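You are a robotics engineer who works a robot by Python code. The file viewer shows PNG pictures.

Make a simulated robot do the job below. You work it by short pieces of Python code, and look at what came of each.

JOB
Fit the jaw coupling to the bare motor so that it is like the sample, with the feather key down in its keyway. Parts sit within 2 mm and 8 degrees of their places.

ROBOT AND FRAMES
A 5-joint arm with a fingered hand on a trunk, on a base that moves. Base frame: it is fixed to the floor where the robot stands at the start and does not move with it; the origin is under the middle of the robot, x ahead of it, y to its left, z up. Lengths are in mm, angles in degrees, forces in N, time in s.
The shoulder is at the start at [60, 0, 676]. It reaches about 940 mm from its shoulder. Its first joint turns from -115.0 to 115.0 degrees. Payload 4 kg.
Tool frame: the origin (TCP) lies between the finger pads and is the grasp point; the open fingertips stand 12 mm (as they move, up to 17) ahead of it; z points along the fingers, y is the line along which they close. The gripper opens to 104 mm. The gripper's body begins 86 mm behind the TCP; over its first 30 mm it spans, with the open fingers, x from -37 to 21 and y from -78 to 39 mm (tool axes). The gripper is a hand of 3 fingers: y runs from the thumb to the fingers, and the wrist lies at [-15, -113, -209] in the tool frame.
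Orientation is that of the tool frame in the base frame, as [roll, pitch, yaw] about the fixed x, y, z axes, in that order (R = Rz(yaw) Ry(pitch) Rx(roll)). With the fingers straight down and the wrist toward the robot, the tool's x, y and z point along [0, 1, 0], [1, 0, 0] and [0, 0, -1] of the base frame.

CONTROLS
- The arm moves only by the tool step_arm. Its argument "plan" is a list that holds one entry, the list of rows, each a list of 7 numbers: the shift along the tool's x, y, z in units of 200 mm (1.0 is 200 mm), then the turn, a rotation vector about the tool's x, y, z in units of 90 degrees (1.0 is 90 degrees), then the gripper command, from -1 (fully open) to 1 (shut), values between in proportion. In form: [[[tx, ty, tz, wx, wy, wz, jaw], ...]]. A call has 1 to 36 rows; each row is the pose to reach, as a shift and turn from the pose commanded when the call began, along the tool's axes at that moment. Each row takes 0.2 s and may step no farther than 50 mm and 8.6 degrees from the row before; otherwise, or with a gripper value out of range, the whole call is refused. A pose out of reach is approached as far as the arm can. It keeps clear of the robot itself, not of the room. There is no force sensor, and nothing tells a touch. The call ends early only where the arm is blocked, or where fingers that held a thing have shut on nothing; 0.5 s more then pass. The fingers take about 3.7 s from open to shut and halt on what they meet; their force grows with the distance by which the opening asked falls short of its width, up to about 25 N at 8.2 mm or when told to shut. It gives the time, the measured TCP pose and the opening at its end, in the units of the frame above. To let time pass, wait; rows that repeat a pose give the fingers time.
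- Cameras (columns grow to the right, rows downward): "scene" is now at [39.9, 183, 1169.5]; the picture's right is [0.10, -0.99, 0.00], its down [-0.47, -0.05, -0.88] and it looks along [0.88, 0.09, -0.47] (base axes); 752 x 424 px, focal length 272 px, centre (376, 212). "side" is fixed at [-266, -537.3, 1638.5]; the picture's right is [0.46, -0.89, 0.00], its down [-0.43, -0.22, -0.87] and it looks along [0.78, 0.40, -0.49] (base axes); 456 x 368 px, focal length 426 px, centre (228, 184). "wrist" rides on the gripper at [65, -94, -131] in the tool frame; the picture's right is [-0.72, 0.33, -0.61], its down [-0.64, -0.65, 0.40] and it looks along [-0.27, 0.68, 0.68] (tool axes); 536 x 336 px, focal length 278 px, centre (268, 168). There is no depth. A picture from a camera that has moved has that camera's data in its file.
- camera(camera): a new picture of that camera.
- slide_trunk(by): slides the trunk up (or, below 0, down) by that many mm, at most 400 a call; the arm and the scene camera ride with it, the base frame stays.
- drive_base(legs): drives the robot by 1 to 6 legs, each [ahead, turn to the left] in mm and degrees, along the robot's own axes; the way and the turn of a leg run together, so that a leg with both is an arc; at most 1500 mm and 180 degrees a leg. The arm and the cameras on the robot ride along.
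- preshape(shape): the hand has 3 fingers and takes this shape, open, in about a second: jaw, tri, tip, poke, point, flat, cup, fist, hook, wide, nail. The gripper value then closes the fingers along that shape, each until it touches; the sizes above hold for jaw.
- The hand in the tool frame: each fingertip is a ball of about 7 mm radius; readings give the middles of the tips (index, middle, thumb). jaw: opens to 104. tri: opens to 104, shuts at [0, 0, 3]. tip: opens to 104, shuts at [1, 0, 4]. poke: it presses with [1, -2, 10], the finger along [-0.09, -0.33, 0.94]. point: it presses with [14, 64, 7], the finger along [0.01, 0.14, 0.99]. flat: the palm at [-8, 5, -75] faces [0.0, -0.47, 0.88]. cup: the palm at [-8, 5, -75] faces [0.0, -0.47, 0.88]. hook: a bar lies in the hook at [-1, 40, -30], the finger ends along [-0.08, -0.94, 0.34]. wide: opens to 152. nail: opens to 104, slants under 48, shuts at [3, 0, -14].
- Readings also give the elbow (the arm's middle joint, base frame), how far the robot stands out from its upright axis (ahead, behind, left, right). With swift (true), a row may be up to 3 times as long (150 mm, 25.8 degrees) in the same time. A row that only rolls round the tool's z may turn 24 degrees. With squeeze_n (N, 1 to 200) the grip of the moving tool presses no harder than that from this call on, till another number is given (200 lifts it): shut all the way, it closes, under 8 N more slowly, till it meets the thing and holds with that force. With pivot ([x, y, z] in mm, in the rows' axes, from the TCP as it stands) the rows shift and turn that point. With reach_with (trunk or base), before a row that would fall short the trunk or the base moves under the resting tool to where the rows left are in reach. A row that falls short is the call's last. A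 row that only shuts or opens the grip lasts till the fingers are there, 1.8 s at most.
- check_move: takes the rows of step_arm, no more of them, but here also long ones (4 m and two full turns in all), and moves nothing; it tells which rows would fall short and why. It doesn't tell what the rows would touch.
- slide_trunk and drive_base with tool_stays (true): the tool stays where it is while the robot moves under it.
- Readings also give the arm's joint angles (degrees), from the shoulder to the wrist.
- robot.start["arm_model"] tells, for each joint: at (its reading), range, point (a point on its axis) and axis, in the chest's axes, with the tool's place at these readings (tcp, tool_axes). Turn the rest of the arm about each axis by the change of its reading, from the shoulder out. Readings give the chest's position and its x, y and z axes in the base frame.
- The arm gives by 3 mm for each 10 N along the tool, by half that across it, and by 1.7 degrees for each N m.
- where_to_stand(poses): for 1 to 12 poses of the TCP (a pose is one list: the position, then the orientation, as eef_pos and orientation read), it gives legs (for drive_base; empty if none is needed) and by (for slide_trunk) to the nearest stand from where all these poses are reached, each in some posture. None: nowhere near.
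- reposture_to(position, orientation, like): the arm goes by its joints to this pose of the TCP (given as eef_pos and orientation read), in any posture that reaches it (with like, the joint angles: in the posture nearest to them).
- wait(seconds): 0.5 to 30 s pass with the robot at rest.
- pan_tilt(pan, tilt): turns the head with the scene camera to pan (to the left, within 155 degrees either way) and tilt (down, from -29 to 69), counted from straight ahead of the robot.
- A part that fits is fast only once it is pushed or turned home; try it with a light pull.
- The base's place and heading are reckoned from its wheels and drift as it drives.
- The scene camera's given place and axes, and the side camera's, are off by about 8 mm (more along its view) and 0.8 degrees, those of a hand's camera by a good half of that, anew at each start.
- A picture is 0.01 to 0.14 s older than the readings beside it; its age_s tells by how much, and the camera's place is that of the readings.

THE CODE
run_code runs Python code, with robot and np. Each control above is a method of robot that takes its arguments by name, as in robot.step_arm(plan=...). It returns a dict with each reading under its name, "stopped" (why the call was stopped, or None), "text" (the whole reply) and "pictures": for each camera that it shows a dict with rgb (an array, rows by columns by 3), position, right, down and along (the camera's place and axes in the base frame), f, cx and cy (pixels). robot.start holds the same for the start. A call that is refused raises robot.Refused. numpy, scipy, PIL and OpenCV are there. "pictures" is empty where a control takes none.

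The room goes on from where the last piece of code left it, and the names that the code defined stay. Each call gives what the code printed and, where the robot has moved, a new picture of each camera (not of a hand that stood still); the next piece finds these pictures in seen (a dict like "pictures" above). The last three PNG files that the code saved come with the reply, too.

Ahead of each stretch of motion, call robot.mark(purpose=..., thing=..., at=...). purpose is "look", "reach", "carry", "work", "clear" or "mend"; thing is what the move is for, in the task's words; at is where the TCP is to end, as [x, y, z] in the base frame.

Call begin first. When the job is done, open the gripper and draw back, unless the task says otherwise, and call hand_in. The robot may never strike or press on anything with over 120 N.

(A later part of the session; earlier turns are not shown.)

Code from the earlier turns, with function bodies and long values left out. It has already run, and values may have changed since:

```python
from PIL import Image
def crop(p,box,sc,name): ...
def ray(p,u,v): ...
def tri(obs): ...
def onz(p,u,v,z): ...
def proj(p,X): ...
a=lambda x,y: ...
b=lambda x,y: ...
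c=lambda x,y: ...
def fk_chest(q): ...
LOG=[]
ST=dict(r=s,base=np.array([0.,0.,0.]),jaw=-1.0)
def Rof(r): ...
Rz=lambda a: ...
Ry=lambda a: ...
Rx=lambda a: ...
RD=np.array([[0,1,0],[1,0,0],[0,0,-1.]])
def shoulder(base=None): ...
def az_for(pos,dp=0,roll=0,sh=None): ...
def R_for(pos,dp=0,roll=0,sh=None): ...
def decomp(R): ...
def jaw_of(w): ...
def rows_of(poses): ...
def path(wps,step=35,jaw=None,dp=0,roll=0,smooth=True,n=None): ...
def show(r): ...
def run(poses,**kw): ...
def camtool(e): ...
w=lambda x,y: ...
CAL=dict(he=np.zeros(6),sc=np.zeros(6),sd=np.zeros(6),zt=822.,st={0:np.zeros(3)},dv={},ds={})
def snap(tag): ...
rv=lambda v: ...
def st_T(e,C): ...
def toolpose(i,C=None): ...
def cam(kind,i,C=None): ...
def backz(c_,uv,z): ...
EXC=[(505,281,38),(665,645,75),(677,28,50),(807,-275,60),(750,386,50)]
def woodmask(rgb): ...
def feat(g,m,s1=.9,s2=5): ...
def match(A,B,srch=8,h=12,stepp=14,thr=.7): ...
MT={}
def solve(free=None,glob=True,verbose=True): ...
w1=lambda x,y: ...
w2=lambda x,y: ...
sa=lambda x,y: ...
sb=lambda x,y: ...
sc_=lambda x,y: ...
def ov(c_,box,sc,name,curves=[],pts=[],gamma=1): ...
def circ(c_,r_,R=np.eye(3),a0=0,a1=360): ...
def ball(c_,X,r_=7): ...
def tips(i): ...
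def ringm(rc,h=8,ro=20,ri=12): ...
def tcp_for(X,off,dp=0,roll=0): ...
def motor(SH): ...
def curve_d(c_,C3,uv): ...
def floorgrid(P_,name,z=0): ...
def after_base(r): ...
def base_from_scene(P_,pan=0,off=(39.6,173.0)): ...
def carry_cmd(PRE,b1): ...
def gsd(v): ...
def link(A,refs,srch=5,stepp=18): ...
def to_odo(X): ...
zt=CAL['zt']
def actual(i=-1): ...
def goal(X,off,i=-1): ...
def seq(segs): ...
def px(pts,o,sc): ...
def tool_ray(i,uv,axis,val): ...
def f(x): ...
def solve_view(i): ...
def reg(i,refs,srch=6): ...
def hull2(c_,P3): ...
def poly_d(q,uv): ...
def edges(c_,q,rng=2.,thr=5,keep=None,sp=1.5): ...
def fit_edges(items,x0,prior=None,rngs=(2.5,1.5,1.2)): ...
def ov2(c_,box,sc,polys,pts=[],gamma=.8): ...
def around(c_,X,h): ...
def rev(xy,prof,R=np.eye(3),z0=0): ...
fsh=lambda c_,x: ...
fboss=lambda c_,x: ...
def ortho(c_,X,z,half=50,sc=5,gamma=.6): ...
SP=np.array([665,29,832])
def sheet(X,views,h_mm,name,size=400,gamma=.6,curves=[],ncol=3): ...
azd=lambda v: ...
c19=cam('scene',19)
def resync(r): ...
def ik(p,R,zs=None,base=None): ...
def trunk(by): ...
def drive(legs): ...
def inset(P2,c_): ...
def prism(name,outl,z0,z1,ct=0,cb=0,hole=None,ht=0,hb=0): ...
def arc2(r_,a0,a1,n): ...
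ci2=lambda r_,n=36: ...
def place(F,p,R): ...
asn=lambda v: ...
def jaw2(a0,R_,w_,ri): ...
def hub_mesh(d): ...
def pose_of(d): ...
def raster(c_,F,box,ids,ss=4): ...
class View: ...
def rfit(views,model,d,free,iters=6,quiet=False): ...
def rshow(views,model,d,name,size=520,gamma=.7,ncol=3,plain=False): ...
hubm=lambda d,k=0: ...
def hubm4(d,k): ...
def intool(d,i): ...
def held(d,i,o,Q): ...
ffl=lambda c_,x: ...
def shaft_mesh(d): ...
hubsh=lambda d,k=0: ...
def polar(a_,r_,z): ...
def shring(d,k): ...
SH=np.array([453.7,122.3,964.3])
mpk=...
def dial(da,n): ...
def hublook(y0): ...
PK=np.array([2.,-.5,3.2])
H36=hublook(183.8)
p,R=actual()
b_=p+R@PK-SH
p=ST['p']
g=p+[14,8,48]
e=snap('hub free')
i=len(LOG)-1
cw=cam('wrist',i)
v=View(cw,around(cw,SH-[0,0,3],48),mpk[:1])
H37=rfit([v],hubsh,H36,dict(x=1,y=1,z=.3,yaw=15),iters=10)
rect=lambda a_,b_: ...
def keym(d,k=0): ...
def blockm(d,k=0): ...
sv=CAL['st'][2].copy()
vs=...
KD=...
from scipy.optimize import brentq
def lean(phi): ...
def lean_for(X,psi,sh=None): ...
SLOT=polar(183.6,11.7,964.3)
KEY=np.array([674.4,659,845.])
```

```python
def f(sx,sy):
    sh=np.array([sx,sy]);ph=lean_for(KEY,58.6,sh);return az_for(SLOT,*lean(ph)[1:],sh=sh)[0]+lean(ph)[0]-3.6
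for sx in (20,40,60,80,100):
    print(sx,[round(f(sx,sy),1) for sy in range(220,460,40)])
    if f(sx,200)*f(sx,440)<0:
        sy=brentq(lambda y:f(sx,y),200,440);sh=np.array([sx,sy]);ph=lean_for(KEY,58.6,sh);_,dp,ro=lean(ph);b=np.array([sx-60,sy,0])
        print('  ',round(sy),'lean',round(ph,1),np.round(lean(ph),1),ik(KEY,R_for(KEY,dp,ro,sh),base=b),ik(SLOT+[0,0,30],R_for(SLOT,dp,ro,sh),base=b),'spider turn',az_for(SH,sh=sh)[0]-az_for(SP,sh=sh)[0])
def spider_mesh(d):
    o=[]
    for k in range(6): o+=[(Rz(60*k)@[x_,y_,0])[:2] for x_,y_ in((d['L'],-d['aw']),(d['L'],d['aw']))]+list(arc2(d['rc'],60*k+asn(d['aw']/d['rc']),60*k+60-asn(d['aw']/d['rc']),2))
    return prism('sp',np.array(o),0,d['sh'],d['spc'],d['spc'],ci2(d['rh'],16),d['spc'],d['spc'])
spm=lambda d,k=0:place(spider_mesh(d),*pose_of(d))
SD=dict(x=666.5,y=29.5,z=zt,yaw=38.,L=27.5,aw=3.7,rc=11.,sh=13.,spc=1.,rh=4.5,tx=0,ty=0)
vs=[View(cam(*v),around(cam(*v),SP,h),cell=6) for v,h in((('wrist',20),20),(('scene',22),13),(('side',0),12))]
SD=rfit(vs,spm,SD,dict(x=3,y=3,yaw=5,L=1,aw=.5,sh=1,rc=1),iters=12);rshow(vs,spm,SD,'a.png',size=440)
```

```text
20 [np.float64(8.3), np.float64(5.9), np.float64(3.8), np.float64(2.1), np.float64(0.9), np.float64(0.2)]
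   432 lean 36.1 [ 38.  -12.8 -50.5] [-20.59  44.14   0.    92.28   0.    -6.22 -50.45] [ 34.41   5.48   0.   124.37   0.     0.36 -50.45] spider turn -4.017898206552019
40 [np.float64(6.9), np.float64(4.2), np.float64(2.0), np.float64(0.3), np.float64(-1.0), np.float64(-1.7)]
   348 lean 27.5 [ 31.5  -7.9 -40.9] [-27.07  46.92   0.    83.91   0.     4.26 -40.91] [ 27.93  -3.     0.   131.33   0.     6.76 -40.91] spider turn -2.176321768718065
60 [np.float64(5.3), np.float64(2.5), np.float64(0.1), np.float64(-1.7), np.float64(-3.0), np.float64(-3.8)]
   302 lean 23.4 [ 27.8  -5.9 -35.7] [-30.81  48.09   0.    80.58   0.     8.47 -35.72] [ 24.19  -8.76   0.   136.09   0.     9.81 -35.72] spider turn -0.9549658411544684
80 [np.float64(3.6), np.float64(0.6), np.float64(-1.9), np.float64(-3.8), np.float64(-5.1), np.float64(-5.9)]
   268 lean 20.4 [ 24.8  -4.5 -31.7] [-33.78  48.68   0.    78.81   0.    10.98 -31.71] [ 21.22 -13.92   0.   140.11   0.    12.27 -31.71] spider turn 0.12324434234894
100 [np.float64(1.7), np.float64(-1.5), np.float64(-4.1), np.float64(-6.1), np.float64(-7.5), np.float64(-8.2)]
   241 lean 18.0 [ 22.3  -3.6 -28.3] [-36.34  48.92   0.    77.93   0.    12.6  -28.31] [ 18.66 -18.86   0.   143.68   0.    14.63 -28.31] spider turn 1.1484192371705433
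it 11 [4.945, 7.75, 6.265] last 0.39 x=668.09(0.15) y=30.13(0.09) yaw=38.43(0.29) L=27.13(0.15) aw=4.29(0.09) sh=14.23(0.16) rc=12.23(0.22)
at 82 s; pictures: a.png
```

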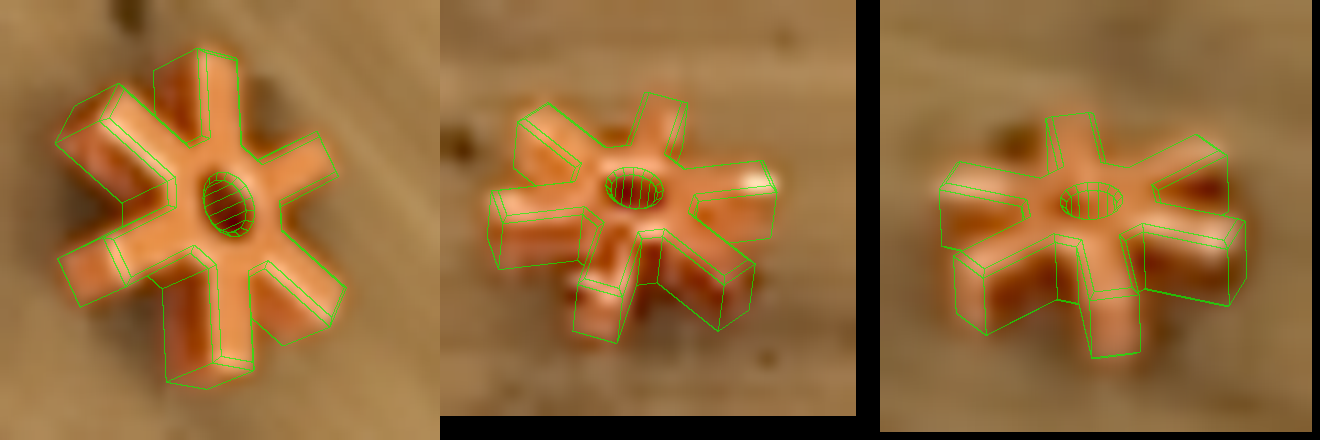

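```python
robot.mark(purpose='reach',thing='feather key',at=[674,659,847])
r=drive([[-130,90],[358,0],[75.4,-90]])
r=robot.preshape(shape='tip');show(r);ST['r']=r;ST['jaw']=-1.
e=snap('key station');i=len(LOG)-1;e['loose']=4
for sr in (14,4):
    link(('scene',i),[('scene',0),('scene',22),('wrist',8)],sr);solve(free=[i],glob=False)
reg(i,[1,2,('scene',0),('scene',19)])
def wbase():
    Rs,ts=st_T(dict(st=ST['st'],base=ST['base']),CAL);b=Rs@[*ST['base'][:2],0]+ts;return np.array([b[0],b[1],ST['base'][2]+CAL['st'][ST['st']][2]])
print(wbase(),shoulder(wbase()),f(*shoulder(wbase())))
```

```text
base [-18.8 323.7   0.4] chest [ -20.6  325.1 1037.9] 0.3323117948863778
{'stopped': None, 'time_s': 92.3, 'eef_pos': [425.3, 435.4, 1024.5], 'orientation': [179.8, -0.2, 103.7], 'gripper_width': 0.0, 'fingertips': [[3.3, 1.7, 3.0], [-8.5, -3.7, -47.2], [6.0, -2.0, -40.8]], 'joint angles': [-13.5, -13.2, 0.0, 132.8, 0.0, 23.3, 0.1], 'robot x, y, heading': [-18.8, 323.7, 0.4], 'chest position': [-20.6, 325.1, 1037.9]}
base [-20.29 324.57   0.33]
cmd [ 422.82  435.18 1024.85] (np.float64(13.885344309039182), np.float64(0.0), np.float64(7.951386703658792e-16))
{'stopped': None, 'time_s': 93.2, 'eef_pos': [425.5, 435.4, 1024.5], 'orientation': [179.8, -0.1, 103.7], 'gripper_width': 95.4, 'fingertips': [[1.0, 56.1, 2.4], [-8.5, -3.7, -47.2], [1.5, -55.6, 3.3]], 'joint angles': [-13.5, -13.2, 0.0, 132.8, 0.0, 23.3, 0.1], 'robot x, y, heading': [-18.8, 323.7, 0.4], 'chest position': [-20.4, 325.1, 1037.9]}
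snap 38 key station
links ('scene', 38) [70, 70, 31]
ds 38 [ 0.   -0.27 -0.15  0.01 -0.01  0.01] +- [0.7  0.56 0.66 0.06 0.13 0.09]
st 3 [ 5.48 -2.31  0.4 ] +- [1.14 1.18 0.15]
links ('scene', 38) [92, 75, 43]
ds 38 [ 0.   -0.39 -0.21 -0.01 -0.01  0.02] +- [0.7  0.52 0.65 0.06 0.13 0.09]
st 3 [ 5.77 -2.5   0.41] +- [1.09 1.04 0.15]
links ('wrist', 38) [37, 12, 34, 43]
links ('wrist', 38) [37, 12, 32, 43]
dv 38 [ 1.89 -0.48  0.08  0.11 -0.31 -0.19] [0.29 0.22 0.25 0.05 0.09 0.03]
[-14.52 322.08   0.75] [ 45.48 322.86] 0.4483324715519905
at 93 s; pictures: scene, wrist, side
```

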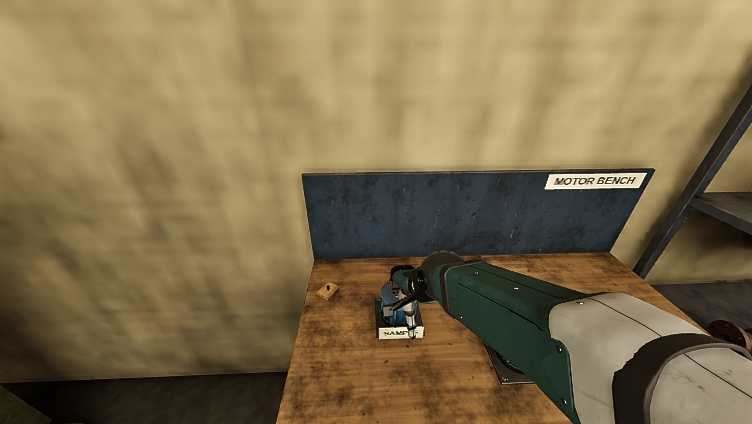

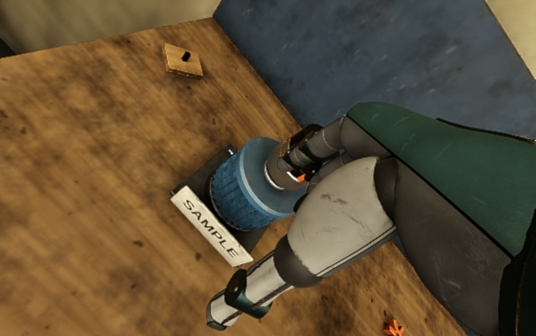

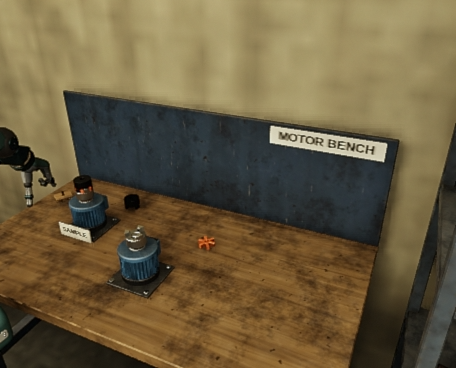

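```python
_,dp,ro=lean(12)
g=to_odo([670,650,885])
pl=path([to_odo([520,575,985]),g],n=10,jaw=jaw_of(34),dp=dp,roll=ro);print(robot.check_move(plan=[rows_of(pl)])['text'])
r=run(pl)
e=snap('over key');i=len(LOG)-1;e['loose']=4;CAL['dv'][i]=CAL['dv'][i-1].copy()
EXC[1]=(680,660,55)
reg(i,[38,('scene',19),1])
cw=cam('wrist',i);bx=around(cw,KEY-[0,0,10],55);print(bx)
ov(cw,bx,9,'a.png',[ball(cw,t) for t in tips(i)],gamma=.7)
_=ov(cw,around(cw,KEY-[0,0,3],16),28,'b.png',gamma=.45)
```

```text
every row is in reach
fingertips at the last pose, as now bent (base frame): [[711.0, 686.0, 882.0], [665.0, 645.0, 933.0], [626.0, 608.0, 883.0]]
{'stopped': None, 'time_s': 96.1, 'eef_pos': [668.4, 649.2, 883.0], 'orientation': [179.9, 12.1, 132.4], 'gripper_width': 34.4, 'fingertips': [[-0.5, 23.6, 3.9], [-8.5, -3.7, -47.2], [0.5, -24.5, 2.6]], 'joint angles': [-26.6, 45.7, 0.0, 76.3, 0.0, 19.4, -19.4], 'robot x, y, heading': [-18.8, 323.7, 0.4], 'chest position': [-20.3, 325.3, 1037.9]}
 err [ 1.82  1.67 -2.  ] [-0.01 -0.14 -0.04]
snap 39 over key
links ('wrist', 39) [0, 0, 0]
links ('wrist', 39) [0, 0, 0]
dv 39 [ 0. -0. -0. -0. -0.  0.] [2.4 2.4 2.4 0.6 0.6 0.8]
(np.int64(161), np.int64(161), np.int64(271), np.int64(271))
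at 96 s; pictures: scene, wrist, side, a.png, b.png
```

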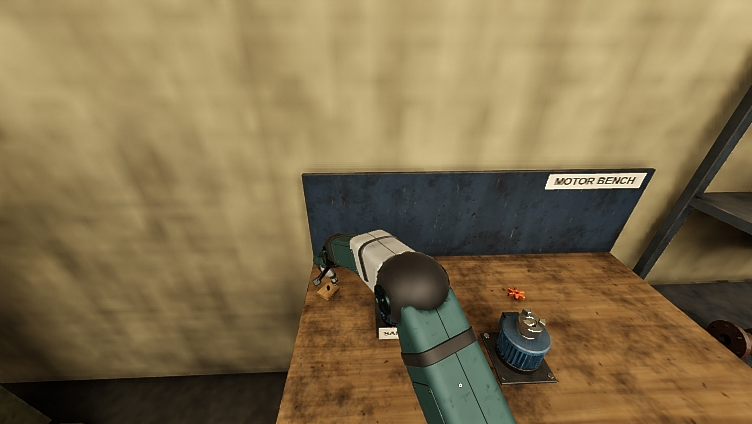

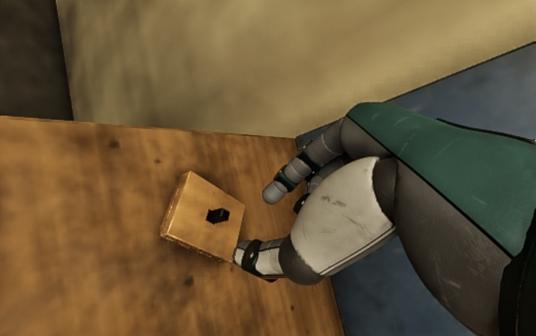

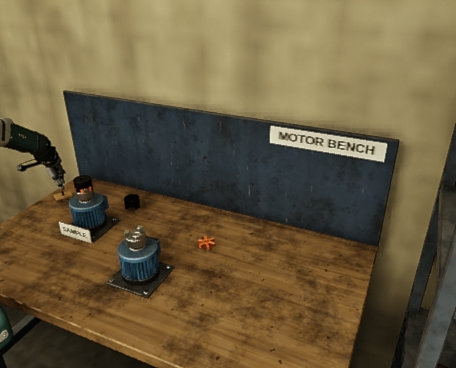

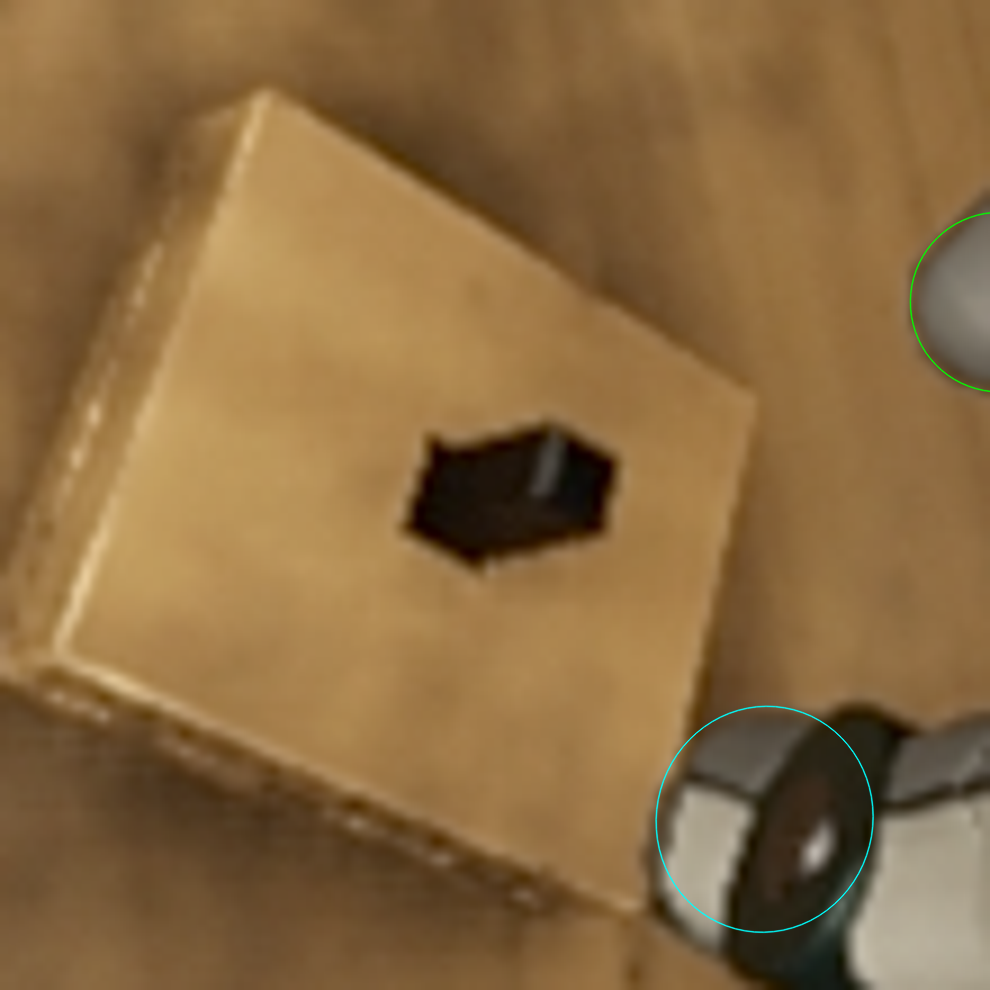

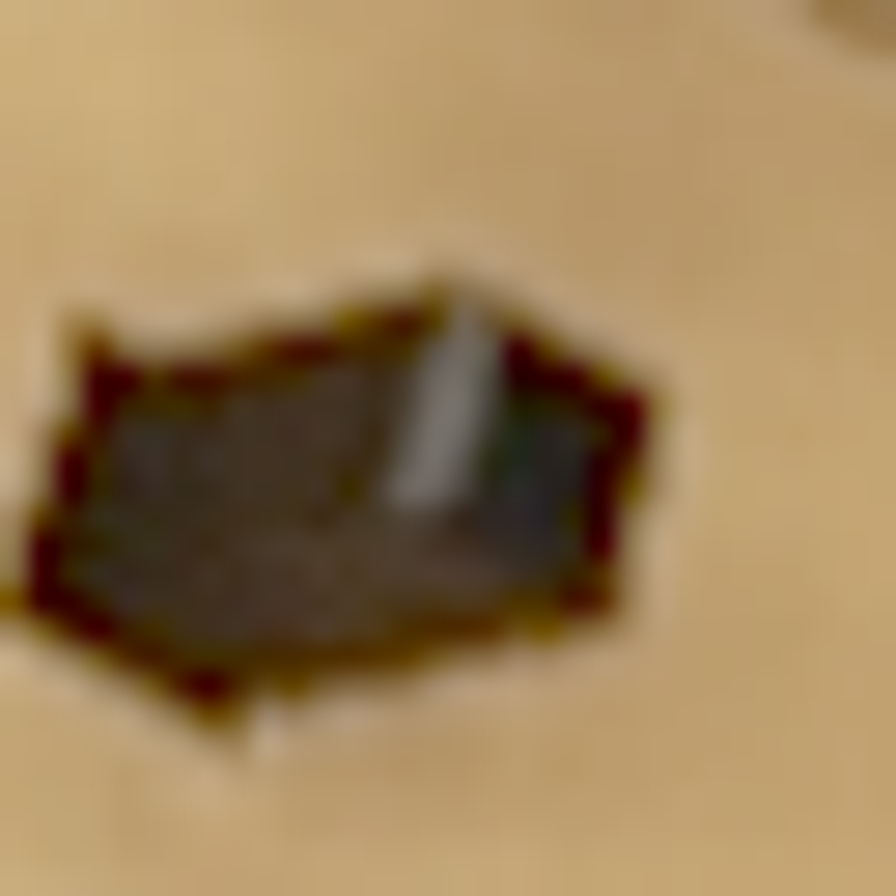

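```python
CAL['dv'][39]=np.array([1.9,.3,-1.2,.05,-.25,-.15])
def blockm(d,k=0):
    d={**d,'x':d['x']+d.get(f'x{k}',0),'y':d['y']+d.get(f'y{k}',0)};dz=d.get(f'z{k}',0)
    return keym({**d,'z':d['z']+dz})+place(prism('blk',rect(d['ba'],d['bb']),0,d['bh'],1.,0,rect(d['ha'],d['hb'])),np.array([d['x']+d['bx'],d['y']+d['by'],zt+dz]),Rz(d['byaw']))
cw=cam('wrist',39)
mt=[px([(635,900),(640,790),(690,715),(780,695),(860,690),(990,700),(990,990),(690,990)],(161,161),9),px([(900,330),(905,240),(990,185),(990,400),(940,385)],(161,161),9)]
v39=View(cw,(156,165,252,270),mt);v38=View(cam('wrist',38),(156,36,210,85),cell=6)
K0={**KD,'ha':9.,'hb':9.,'bx':0,'by':0,'byaw':58.6,'x0':0,'y0':0,'x1':0,'y1':0,'z0':0,'z1':0,'kc':1.}
c_=backz(cw,px([(268,92),(757,398),(640,915),(55,660)],(161,161),9),zt+12);print(c_,c_.mean(0),[(round(azd(c_[(k+1)%4]-c_[k]),1),round(np.linalg.norm(c_[(k+1)%4]-c_[k]),1)) for k in range(4)])
K0['x0'],K0['y0']=c_.mean(0)[:2]-[K0['x'],K0['y']]
K1=rfit([v39,v38],blockm,K0,dict(x=3,y=3,z=2,x0=3,y0=3,byaw=3,yaw=3,ba=2,bb=2),iters=10)
for a_,b_ in ((7,8),(8,7),(7.5,7.5)):
    K2=rfit([v39,v38],blockm,{**K1,'ka':a_,'kb':b_},dict(x=3,y=3,z=2,x0=3,y0=3,byaw=3,yaw=3,ba=2,bb=2,bh=1,ka=1,kb=1,ha=1,hb=1,kc=.3,bx=.3,by=.3),iters=14)
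rshow([View(cw,around(cw,KEY-[0,0,5],18)),v39,v38],lambda d,k:blockm(d,[0,0,1][k]),K2,'a.png',size=540,gamma=.5)
Image.fromarray(np.hstack([ortho(cw,[K2['x']+K2['x0'],K2['y']+K2['y0']],z,12,25,.5) for z in (K2['z']-1,zt+K2['bh'])])).save('b.png')
```

```text
[[661.15 694.88 831.83]
 [711.88 664.27 831.83]
 [686.06 621.94 831.83]
 [635.36 652.69 831.83]] [673.61 658.44 831.83] [(np.float64(-31.1), np.float64(59.3)), (np.float64(-121.4), np.float64(49.6)), (np.float64(148.8), np.float64(59.3)), (np.float64(58.6), np.float64(49.5))]
it 9 [4.059, 5.634] last 0.08 x=675.48(0.14) y=659.31(0.12) z=847.54(0.14) x0=-1.69(0.14) y0=-0.86(0.13) byaw=58.91(0.14) yaw=59.00(1.27) ba=52.30(0.09) bb=60.31(0.10)
it 13 [3.943, 5.53] last 0.33 x=675.83(0.29) y=659.54(0.17) z=847.29(0.30) x0=-1.59(0.16) y0=-0.87(0.16) byaw=58.83(0.15) yaw=58.07(1.30) ba=52.19(0.11) bb=60.72(0.18) bh=12.30(0.17) ka=6.72(0.19) kb=7.59(0.19) ha=8.11(0.16) hb=9.79(0.22) kc=0.96(0.15) bx=-0.38(0.22) by=-0.41(0.09)
it 13 [3.947, 5.542] last 0.35 x=675.68(0.28) y=659.49(0.16) z=847.44(0.30) x0=-1.63(0.15) y0=-0.84(0.15) byaw=58.86(0.15) yaw=58.76(1.27) ba=52.19(0.11) bb=60.39(0.16) bh=12.30(0.18) ka=6.86(0.18) kb=7.47(0.20) ha=8.10(0.19) hb=9.43(0.22) kc=0.95(0.16) bx=-0.34(0.23) by=-0.31(0.08)
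it 13 [3.944, 5.53] last 0.52 x=675.72(0.29) y=659.50(0.16) z=847.36(0.30) x0=-1.56(0.15) y0=-0.84(0.15) byaw=58.83(0.15) yaw=58.27(1.33) ba=52.25(0.11) bb=60.75(0.20) bh=12.16(0.17) ka=6.73(0.19) kb=7.57(0.20) ha=8.08(0.16) hb=9.75(0.25) kc=0.94(0.16) bx=-0.21(0.23) by=-0.39(0.09)
at 96 s; pictures: a.png, b.png
```

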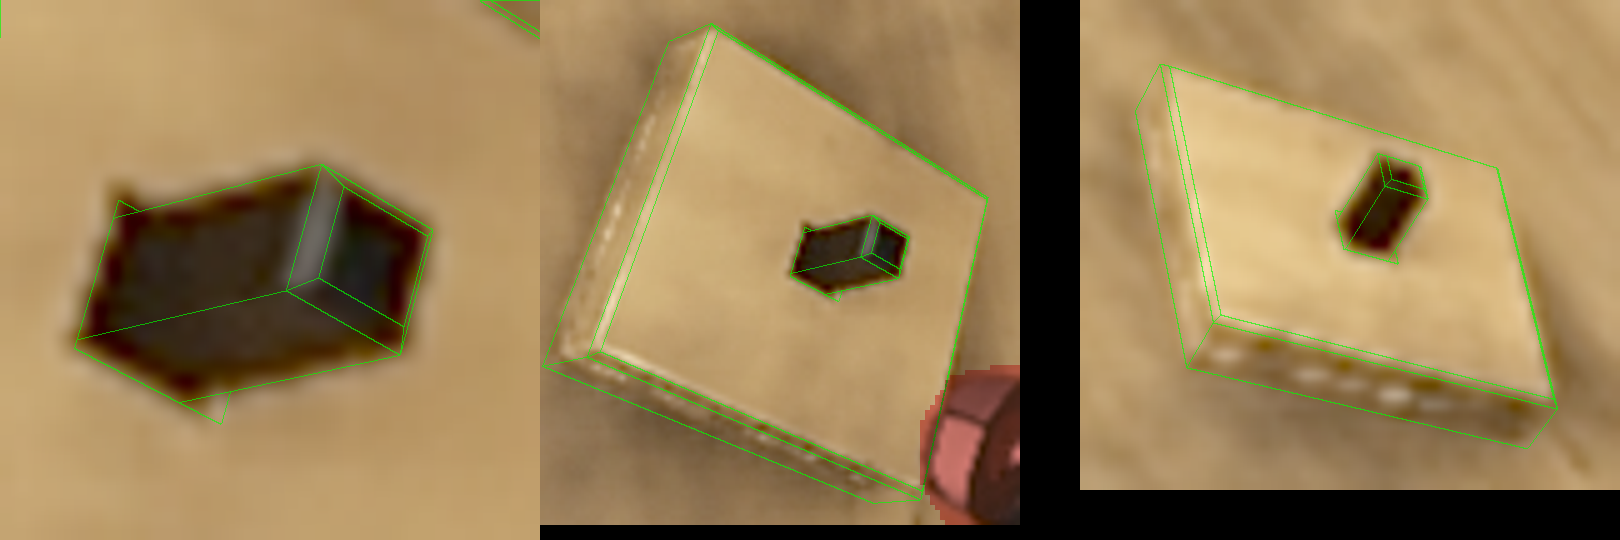

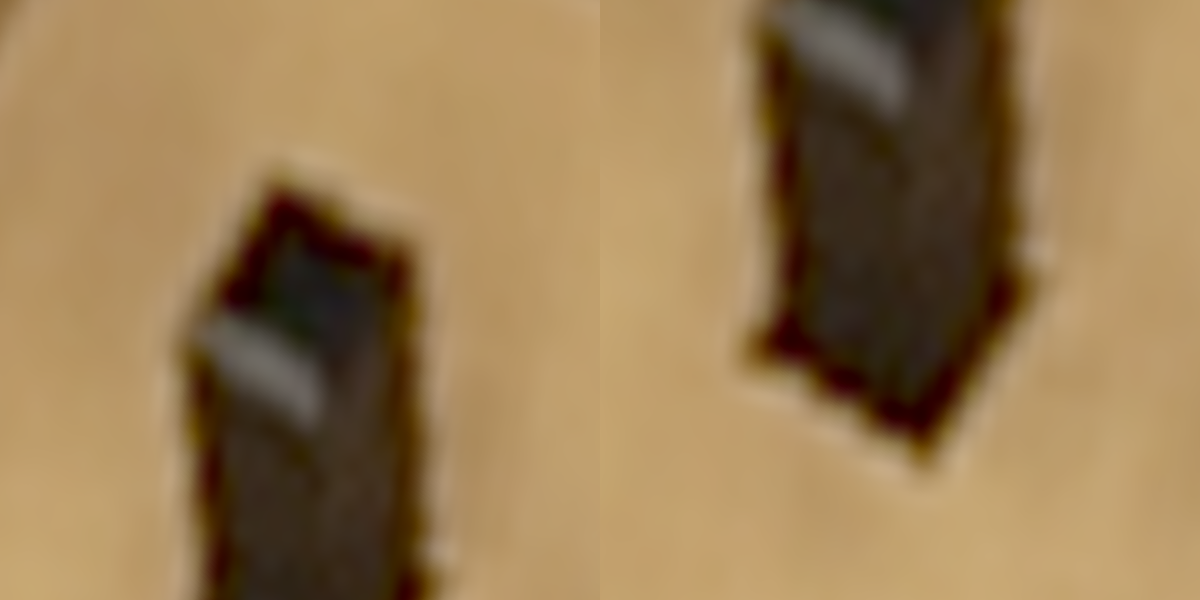

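```python
def goal(X,off,i=-1,ori=None):
    i%=len(LOG);p,R=toolpose(i);pc,Rc=LOG[i]['cmd'];Rs,_=st_T(LOG[i],CAL);dp,ro=ori or decomp(Rc)[1:]
    g=pc.copy()
    for _ in range(5):
        Rn=R@Rc.T@R_for(g,dp,ro);g=pc+Rs.T@(np.array(X,float)-Rn@np.array(off,float)-p)
    goal.R=Rn
    return g
import inspect
KEY=np.array([K2['x']+K2['x0'],K2['y']+K2['y0'],842.5]);TP=np.array([.5,-.3,3.4])
def psi_at(X,ph,off=TP): goal(X,off,ori=lean(ph)[1:]);return azd(goal.R[:,1])
PH=brentq(lambda ph:psi_at(KEY,ph)-58.4,0,50);print(PH,psi_at(SLOT+[0,0,15],PH))
_,dp,ro=lean(PH);ORI=dict(dp=dp,roll=ro)
g=goal(KEY+[0,0,1],TP,ori=(dp,ro))
robot.mark(purpose='reach',thing='feather key',at=list(map(float,g)))
pl=seq([([g+[0,0,16]],3,jaw_of(20),ORI),([g],3,None,ORI)]);print(robot.check_move(plan=[rows_of(pl)])['text'])
r=run(pl)
e=snap('at key');i=len(LOG)-1;e['loose']=3;CAL['dv'][i]=CAL['dv'][i-1].copy()
cw=cam('wrist',i)
ov(cw,(205,160,315,270),9,'a.png',[ball(cw,t) for t in tips(i)],tips(i)+[KEY],gamma=.6)
_=ov(cam('side',i),(38,165,88,215),18,'b.png',gamma=.6)
```

```text
25.247670582511457 3.7089864573084568
every row is in reach
fingertips at the last pose, as now bent (base frame): [[685.0, 676.0, 844.0], [658.0, 659.0, 894.0], [658.0, 634.0, 845.0]]
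{'stopped': None, 'time_s': 97.8, 'eef_pos': [671.6, 655.7, 847.9], 'orientation': [-179.9, 25.2, 148.1], 'gripper_width': 20.0, 'fingertips': [[0.7, 17.6, 4.3], [-8.5, -3.7, -47.2], [0.7, -18.9, 3.0]], 'joint angles': [-28.2, 47.9, 0.0, 81.0, 0.0, 7.4, -38.0], 'robot x, y, heading': [-18.8, 323.7, 0.4], 'chest position': [-20.4, 325.2, 1037.9]}
 err [ 3.39 -0.95 -0.09] [-0.05  0.09 -0.08]
snap 40 at key
at 98 s; pictures: scene, wrist, side, a.png, b.png
```

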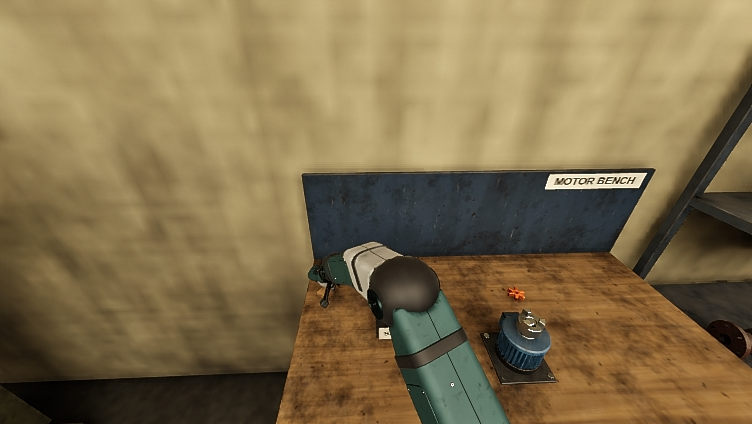

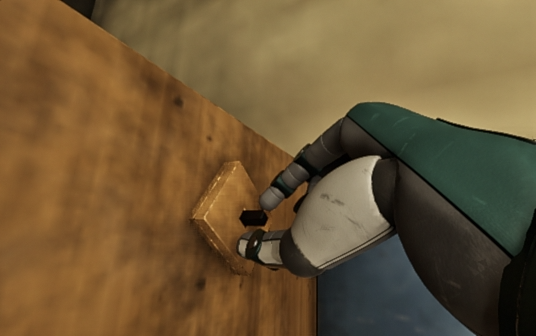

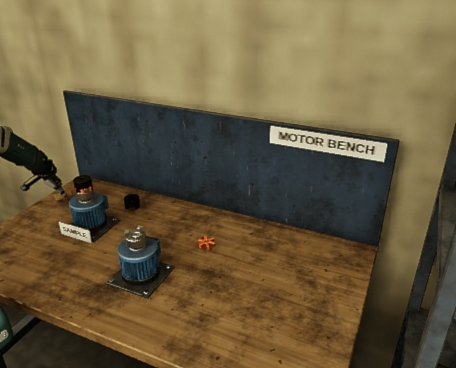

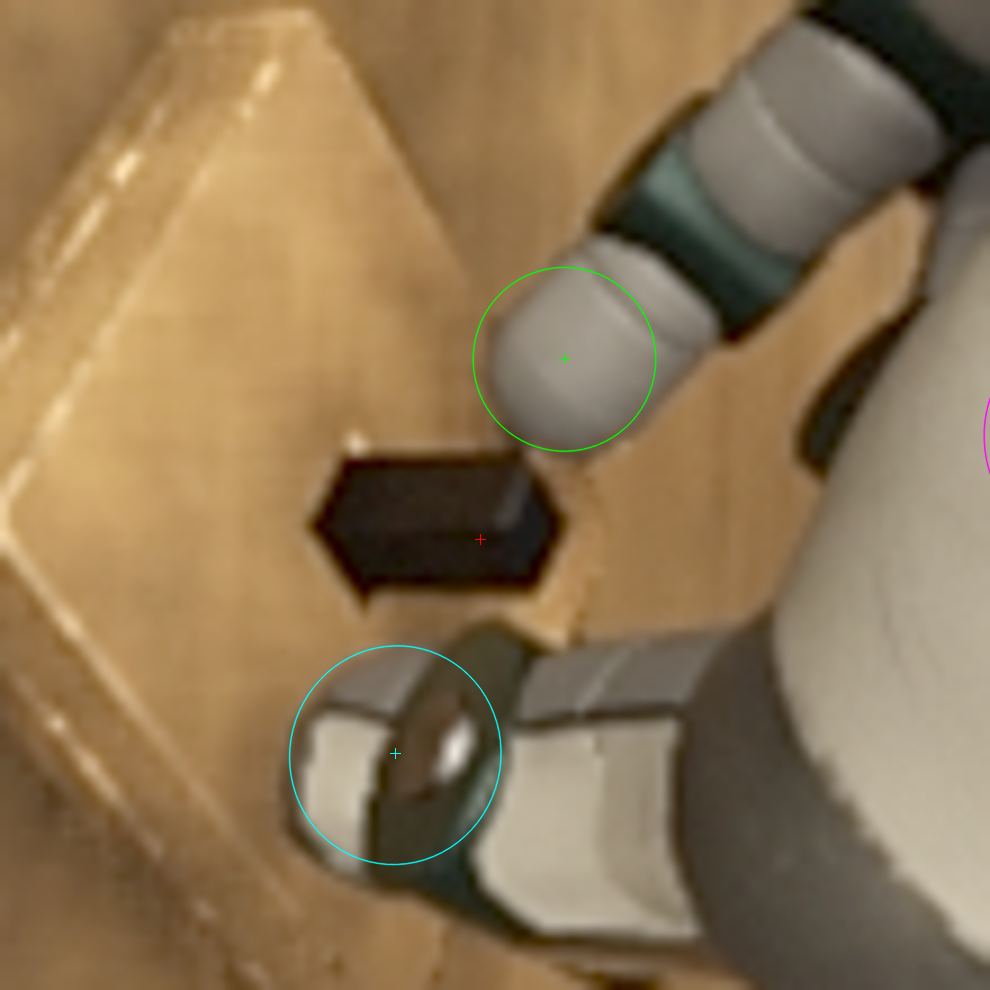

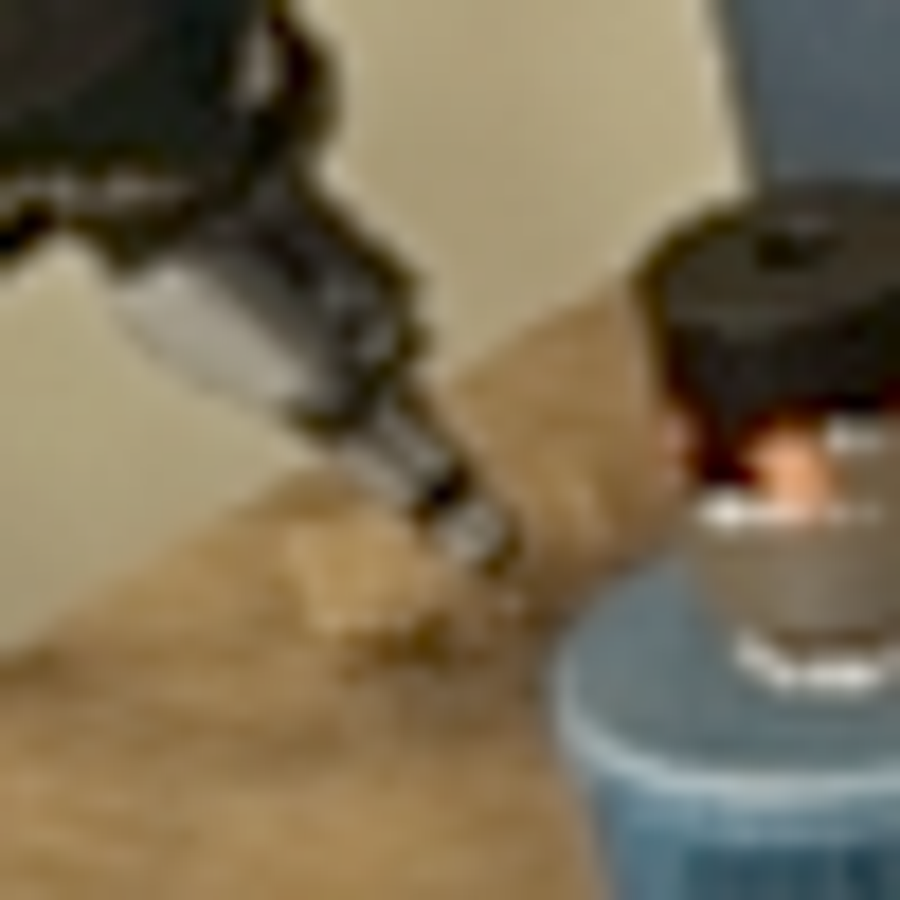

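```python
# widen the usable bench area to its real left edge
_c=match.__code__;match.__code__=_c.replace(co_consts=tuple(722 if (isinstance(k,int) and k==700) else 865 if (isinstance(k,int) and k==850) else k for k in _c.co_consts))
EXC[1]=(683,660,52)
for sr in (6,3):
    for A,B,h,st_ in [(39,38,7,6),(40,39,11,10),(40,38,7,6)]:
        MT[('wrist',A),('wrist',B)]=match(('wrist',A),('wrist',B),srch=sr,h=h,stepp=st_);print(A,B,len(MT[('wrist',A),('wrist',B)]))
    sv=MT.pop((('wrist',40),('wrist',39)));print(solve_view(39));MT[('wrist',40),('wrist',39)]=sv;print(solve_view(40))
cw=cam('wrist',40)
m40=[px([(270,800),(290,700),(350,645),(430,635),(480,608),(540,635),(720,615),(790,490),(790,420),(900,300),(990,300),(990,990),(400,990),(300,880)],(205,160),9),px([(478,360),(510,290),(590,200),(700,80),(800,0),(990,0),(990,200),(730,355),(590,465),(530,450),(490,420)],(205,160),9)]
v40=View(cw,(186,155,285,278),m40);v39=View(cam('wrist',39),(156,165,252,270),mt)
K0={**K2,'x0':0,'y0':0,'z0':0,'x1':0,'y1':0,'z1':0,'x2':0,'y2':0}
fr=dict(x=3,y=3,z=2,x0=.7,y0=.7,z0=.4,x1=.7,y1=.7,z1=.4,byaw=3,yaw=3,ba=2,bb=2,bh=1)
K3=rfit([v40,v39,v38],blockm,K0,fr,iters=14)
K3=rfit([v40,v39,v38],blockm,K3,dict(**fr,ka=1,kb=1,ha=1,hb=1,bx=.3,by=.3,tx=2,ty=2),iters=14)
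rshow([View(cw,around(cw,KEY-[0,0,5],20)),v40,v39],lambda d,k:blockm(d,[0,0,1][k]),K3,'a.png',size=540,gamma=.5)
p,R=actual();kc=np.array([K3['x']+K3['x0'],K3['y']+K3['y0'],K3['z']+K3['z0']]);pin=p+R@TP
print('key top - pinch (along, left, up)',Rz(-58.4)@(kc-pin),'psi',azd(R[:,1]),R[2,1])
```

```text
39 38 48
40 39 252
40 38 56
(array([ 2.32,  0.15, -0.68,  0.19, -0.27, -0.1 ]), array([0.31, 0.41, 0.42, 0.36, 0.3 , 0.12]))
(array([ 1.93, -0.7 , -0.28,  0.16, -0.1 , -0.09]), array([0.03, 0.04, 0.06, 0.05, 0.06, 0.03]))
39 38 44
40 39 249
40 38 59
(array([ 2.25,  0.29, -0.71,  0.03, -0.32, -0.15]), array([0.34, 0.37, 0.4 , 0.34, 0.33, 0.13]))
(array([ 1.93, -0.71, -0.36,  0.06, -0.08, -0.15]), array([0.03, 0.03, 0.06, 0.05, 0.05, 0.03]))
it 13 [4.822, 3.804, 5.44] last 0.09 x=675.25(0.17) y=659.28(0.12) z=847.92(0.14) x0=-0.40(0.23) y0=-0.35(0.12) z0=0.05(0.18) x1=-0.30(0.21) y1=-0.45(0.12) z1=-0.33(0.22) byaw=58.64(0.11) yaw=59.19(0.93) ba=50.20(0.08) bb=60.64(0.12) bh=12.67(0.12)
it 13 [4.757, 3.751, 5.411] last 0.3 x=675.31(0.22) y=659.24(0.14) z=847.86(0.19) x0=-0.05(0.24) y0=-0.29(0.12) z0=-0.22(0.19) x1=-0.13(0.21) y1=-0.50(0.12) z1=-0.59(0.23) byaw=58.88(0.12) yaw=59.59(1.00) ba=50.53(0.10) bb=60.51(0.12) bh=12.60(0.13) ka=6.89(0.12) kb=7.58(0.13) ha=8.86(0.13) hb=9.70(0.15) bx=-0.22(0.19) by=-0.03(0.08) tx=0.18(0.38) ty=-1.84(0.80)
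key top - pinch (along, left, up) [ 1.67 -0.23  3.3 ] psi 58.40358743890648 0.0016825056546875149
at 98 s; pictures: a.png
```

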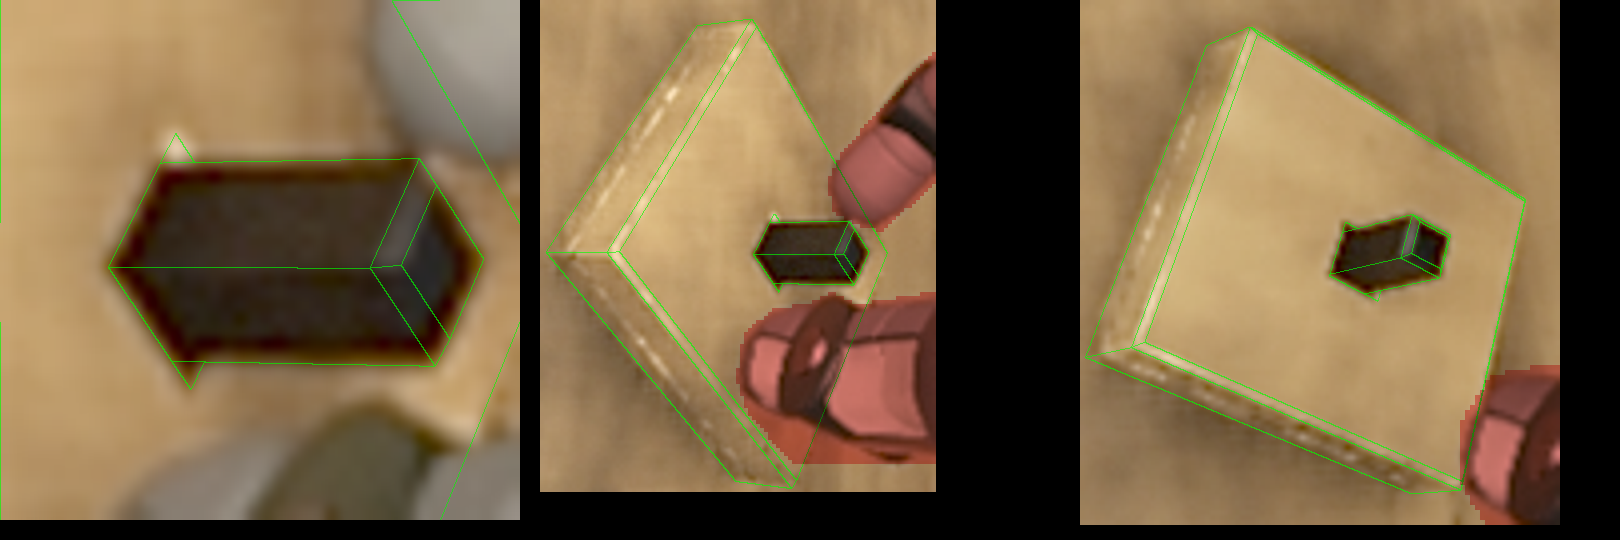

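```python
g=ST['p']+Rz(58)@np.array([.8,.7,-1.1])
pl=path([g],n=1,jaw=jaw_of(14),**ORI)
r=run(pl+[(pl[-1][0],pl[-1][1],1.0)],squeeze_n=7)
e=snap('key shut');i=len(LOG)-1;e['loose']=3;CAL['dv'][i]=CAL['dv'][i-1].copy();reg(i,[39,40],srch=4)
cw=cam('wrist',i)
Image.fromarray(np.hstack([ov(cw,(215,170,295,260),9,None,[ball(cw,t) for t in tips(i)],tips(i)+[kc],gamma=.6),ov(cw,(215,170,295,260),9,None,gamma=.6)])).save('a.png')
p,R=actual();print(Rz(-58.4)@(kc-p-R@TP))
```

```text
{'stopped': None, 'time_s': 99.5, 'eef_pos': [671.3, 658.4, 845.9], 'orientation': [-180.0, 25.1, 148.1], 'gripper_width': 5.4, 'fingertips': [[1.8, 7.8, 3.8], [-8.8, -3.3, -52.2], [0.2, -8.8, 1.9]], 'joint angles': [-28.3, 48.1, 0.0, 80.8, 0.0, 7.4, -38.0], 'robot x, y, heading': [-18.8, 323.7, 0.4], 'chest position': [-20.3, 325.2, 1037.9]}
 err [ 3.26  0.7  -0.99] [ 0.08  0.13 -0.12]
snap 41 key shut
links ('wrist', 41) [73, 138]
links ('wrist', 41) [79, 144]
dv 41 [ 2.1  -0.6  -0.43  0.15 -0.06 -0.18] [0.02 0.03 0.05 0.05 0.04 0.02]
[ 0.69 -0.85  4.47]
at 99 s; pictures: scene, wrist, side, a.png
```

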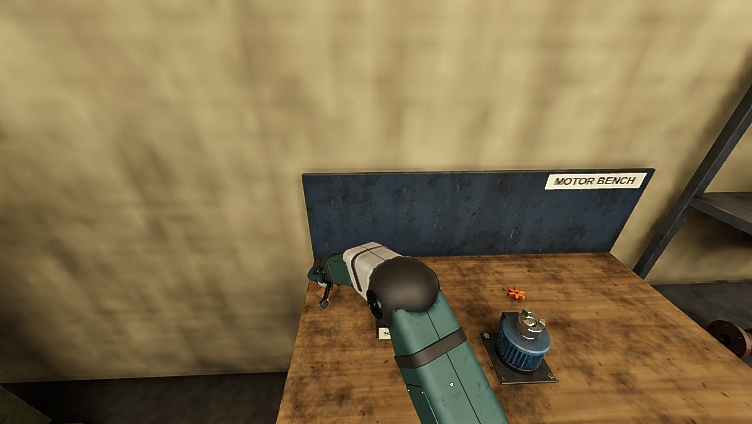

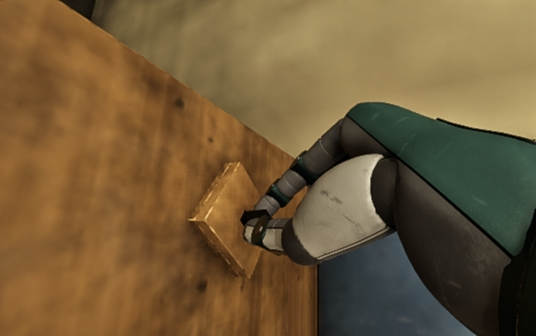

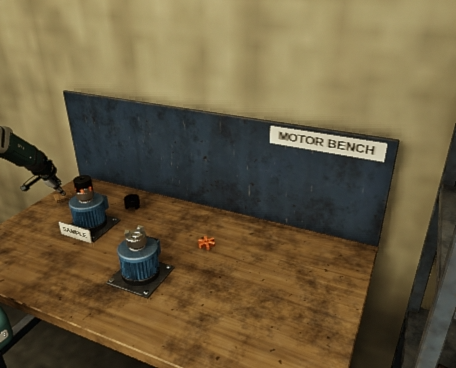

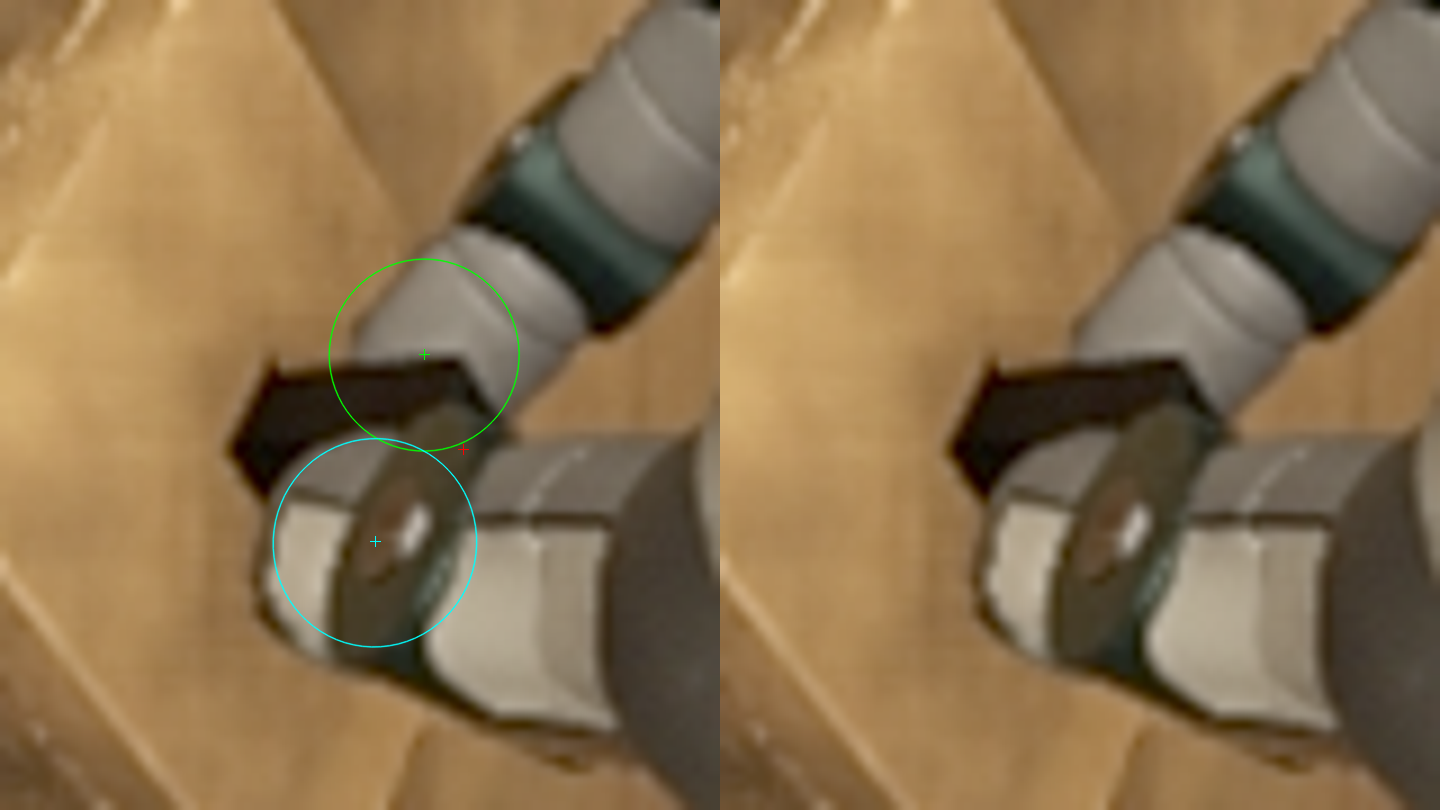

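```python
robot.mark(purpose='carry',thing='feather key',at=list(map(float,to_odo(SLOT+[0,0,14]))))
r=run(path([ST['p']+[0,0,24]],n=5,**ORI))
e=snap('key lifted');i=len(LOG)-1;e['loose']=3;CAL['dv'][i]=CAL['dv'][i-1].copy();reg(i,[39,40],srch=4)
cw=cam('wrist',i)
Image.fromarray(np.hstack([ov(cam('wrist',k),(220,185,285,250),11,None,gamma=.5) for k in (41,42)])).save('a.png')
Image.fromarray(np.hstack([ov(cam(k,i),around(cam(k,i),KEY+[0,0,15],18),16,None,gamma=.6) for k in ('scene','side')])).save('b.png')
```

```text
{'stopped': None, 'time_s': 100.9, 'eef_pos': [670.2, 657.5, 869.7], 'orientation': [-180.0, 25.2, 148.0], 'gripper_width': 4.0, 'fingertips': [[1.8, 7.8, 3.8], [-8.8, -2.4, -58.5], [0.7, -9.1, 3.4]], 'joint angles': [-28.3, 45.7, 0.0, 80.8, 0.0, 9.7, -38.0], 'robot x, y, heading': [-18.8, 323.7, 0.4], 'chest position': [-20.3, 325.3, 1037.9]}
 err [ 2.16 -0.2  -1.19] [ 0.03  0.04 -0.22]
snap 42 key lifted
links ('wrist', 42) [70, 108]
links ('wrist', 42) [77, 112]
dv 42 [ 1.42 -0.6  -0.65  0.13 -0.06 -0.19] [0.04 0.05 0.07 0.06 0.05 0.03]
at 101 s; pictures: scene, wrist, side, a.png, b.png
```

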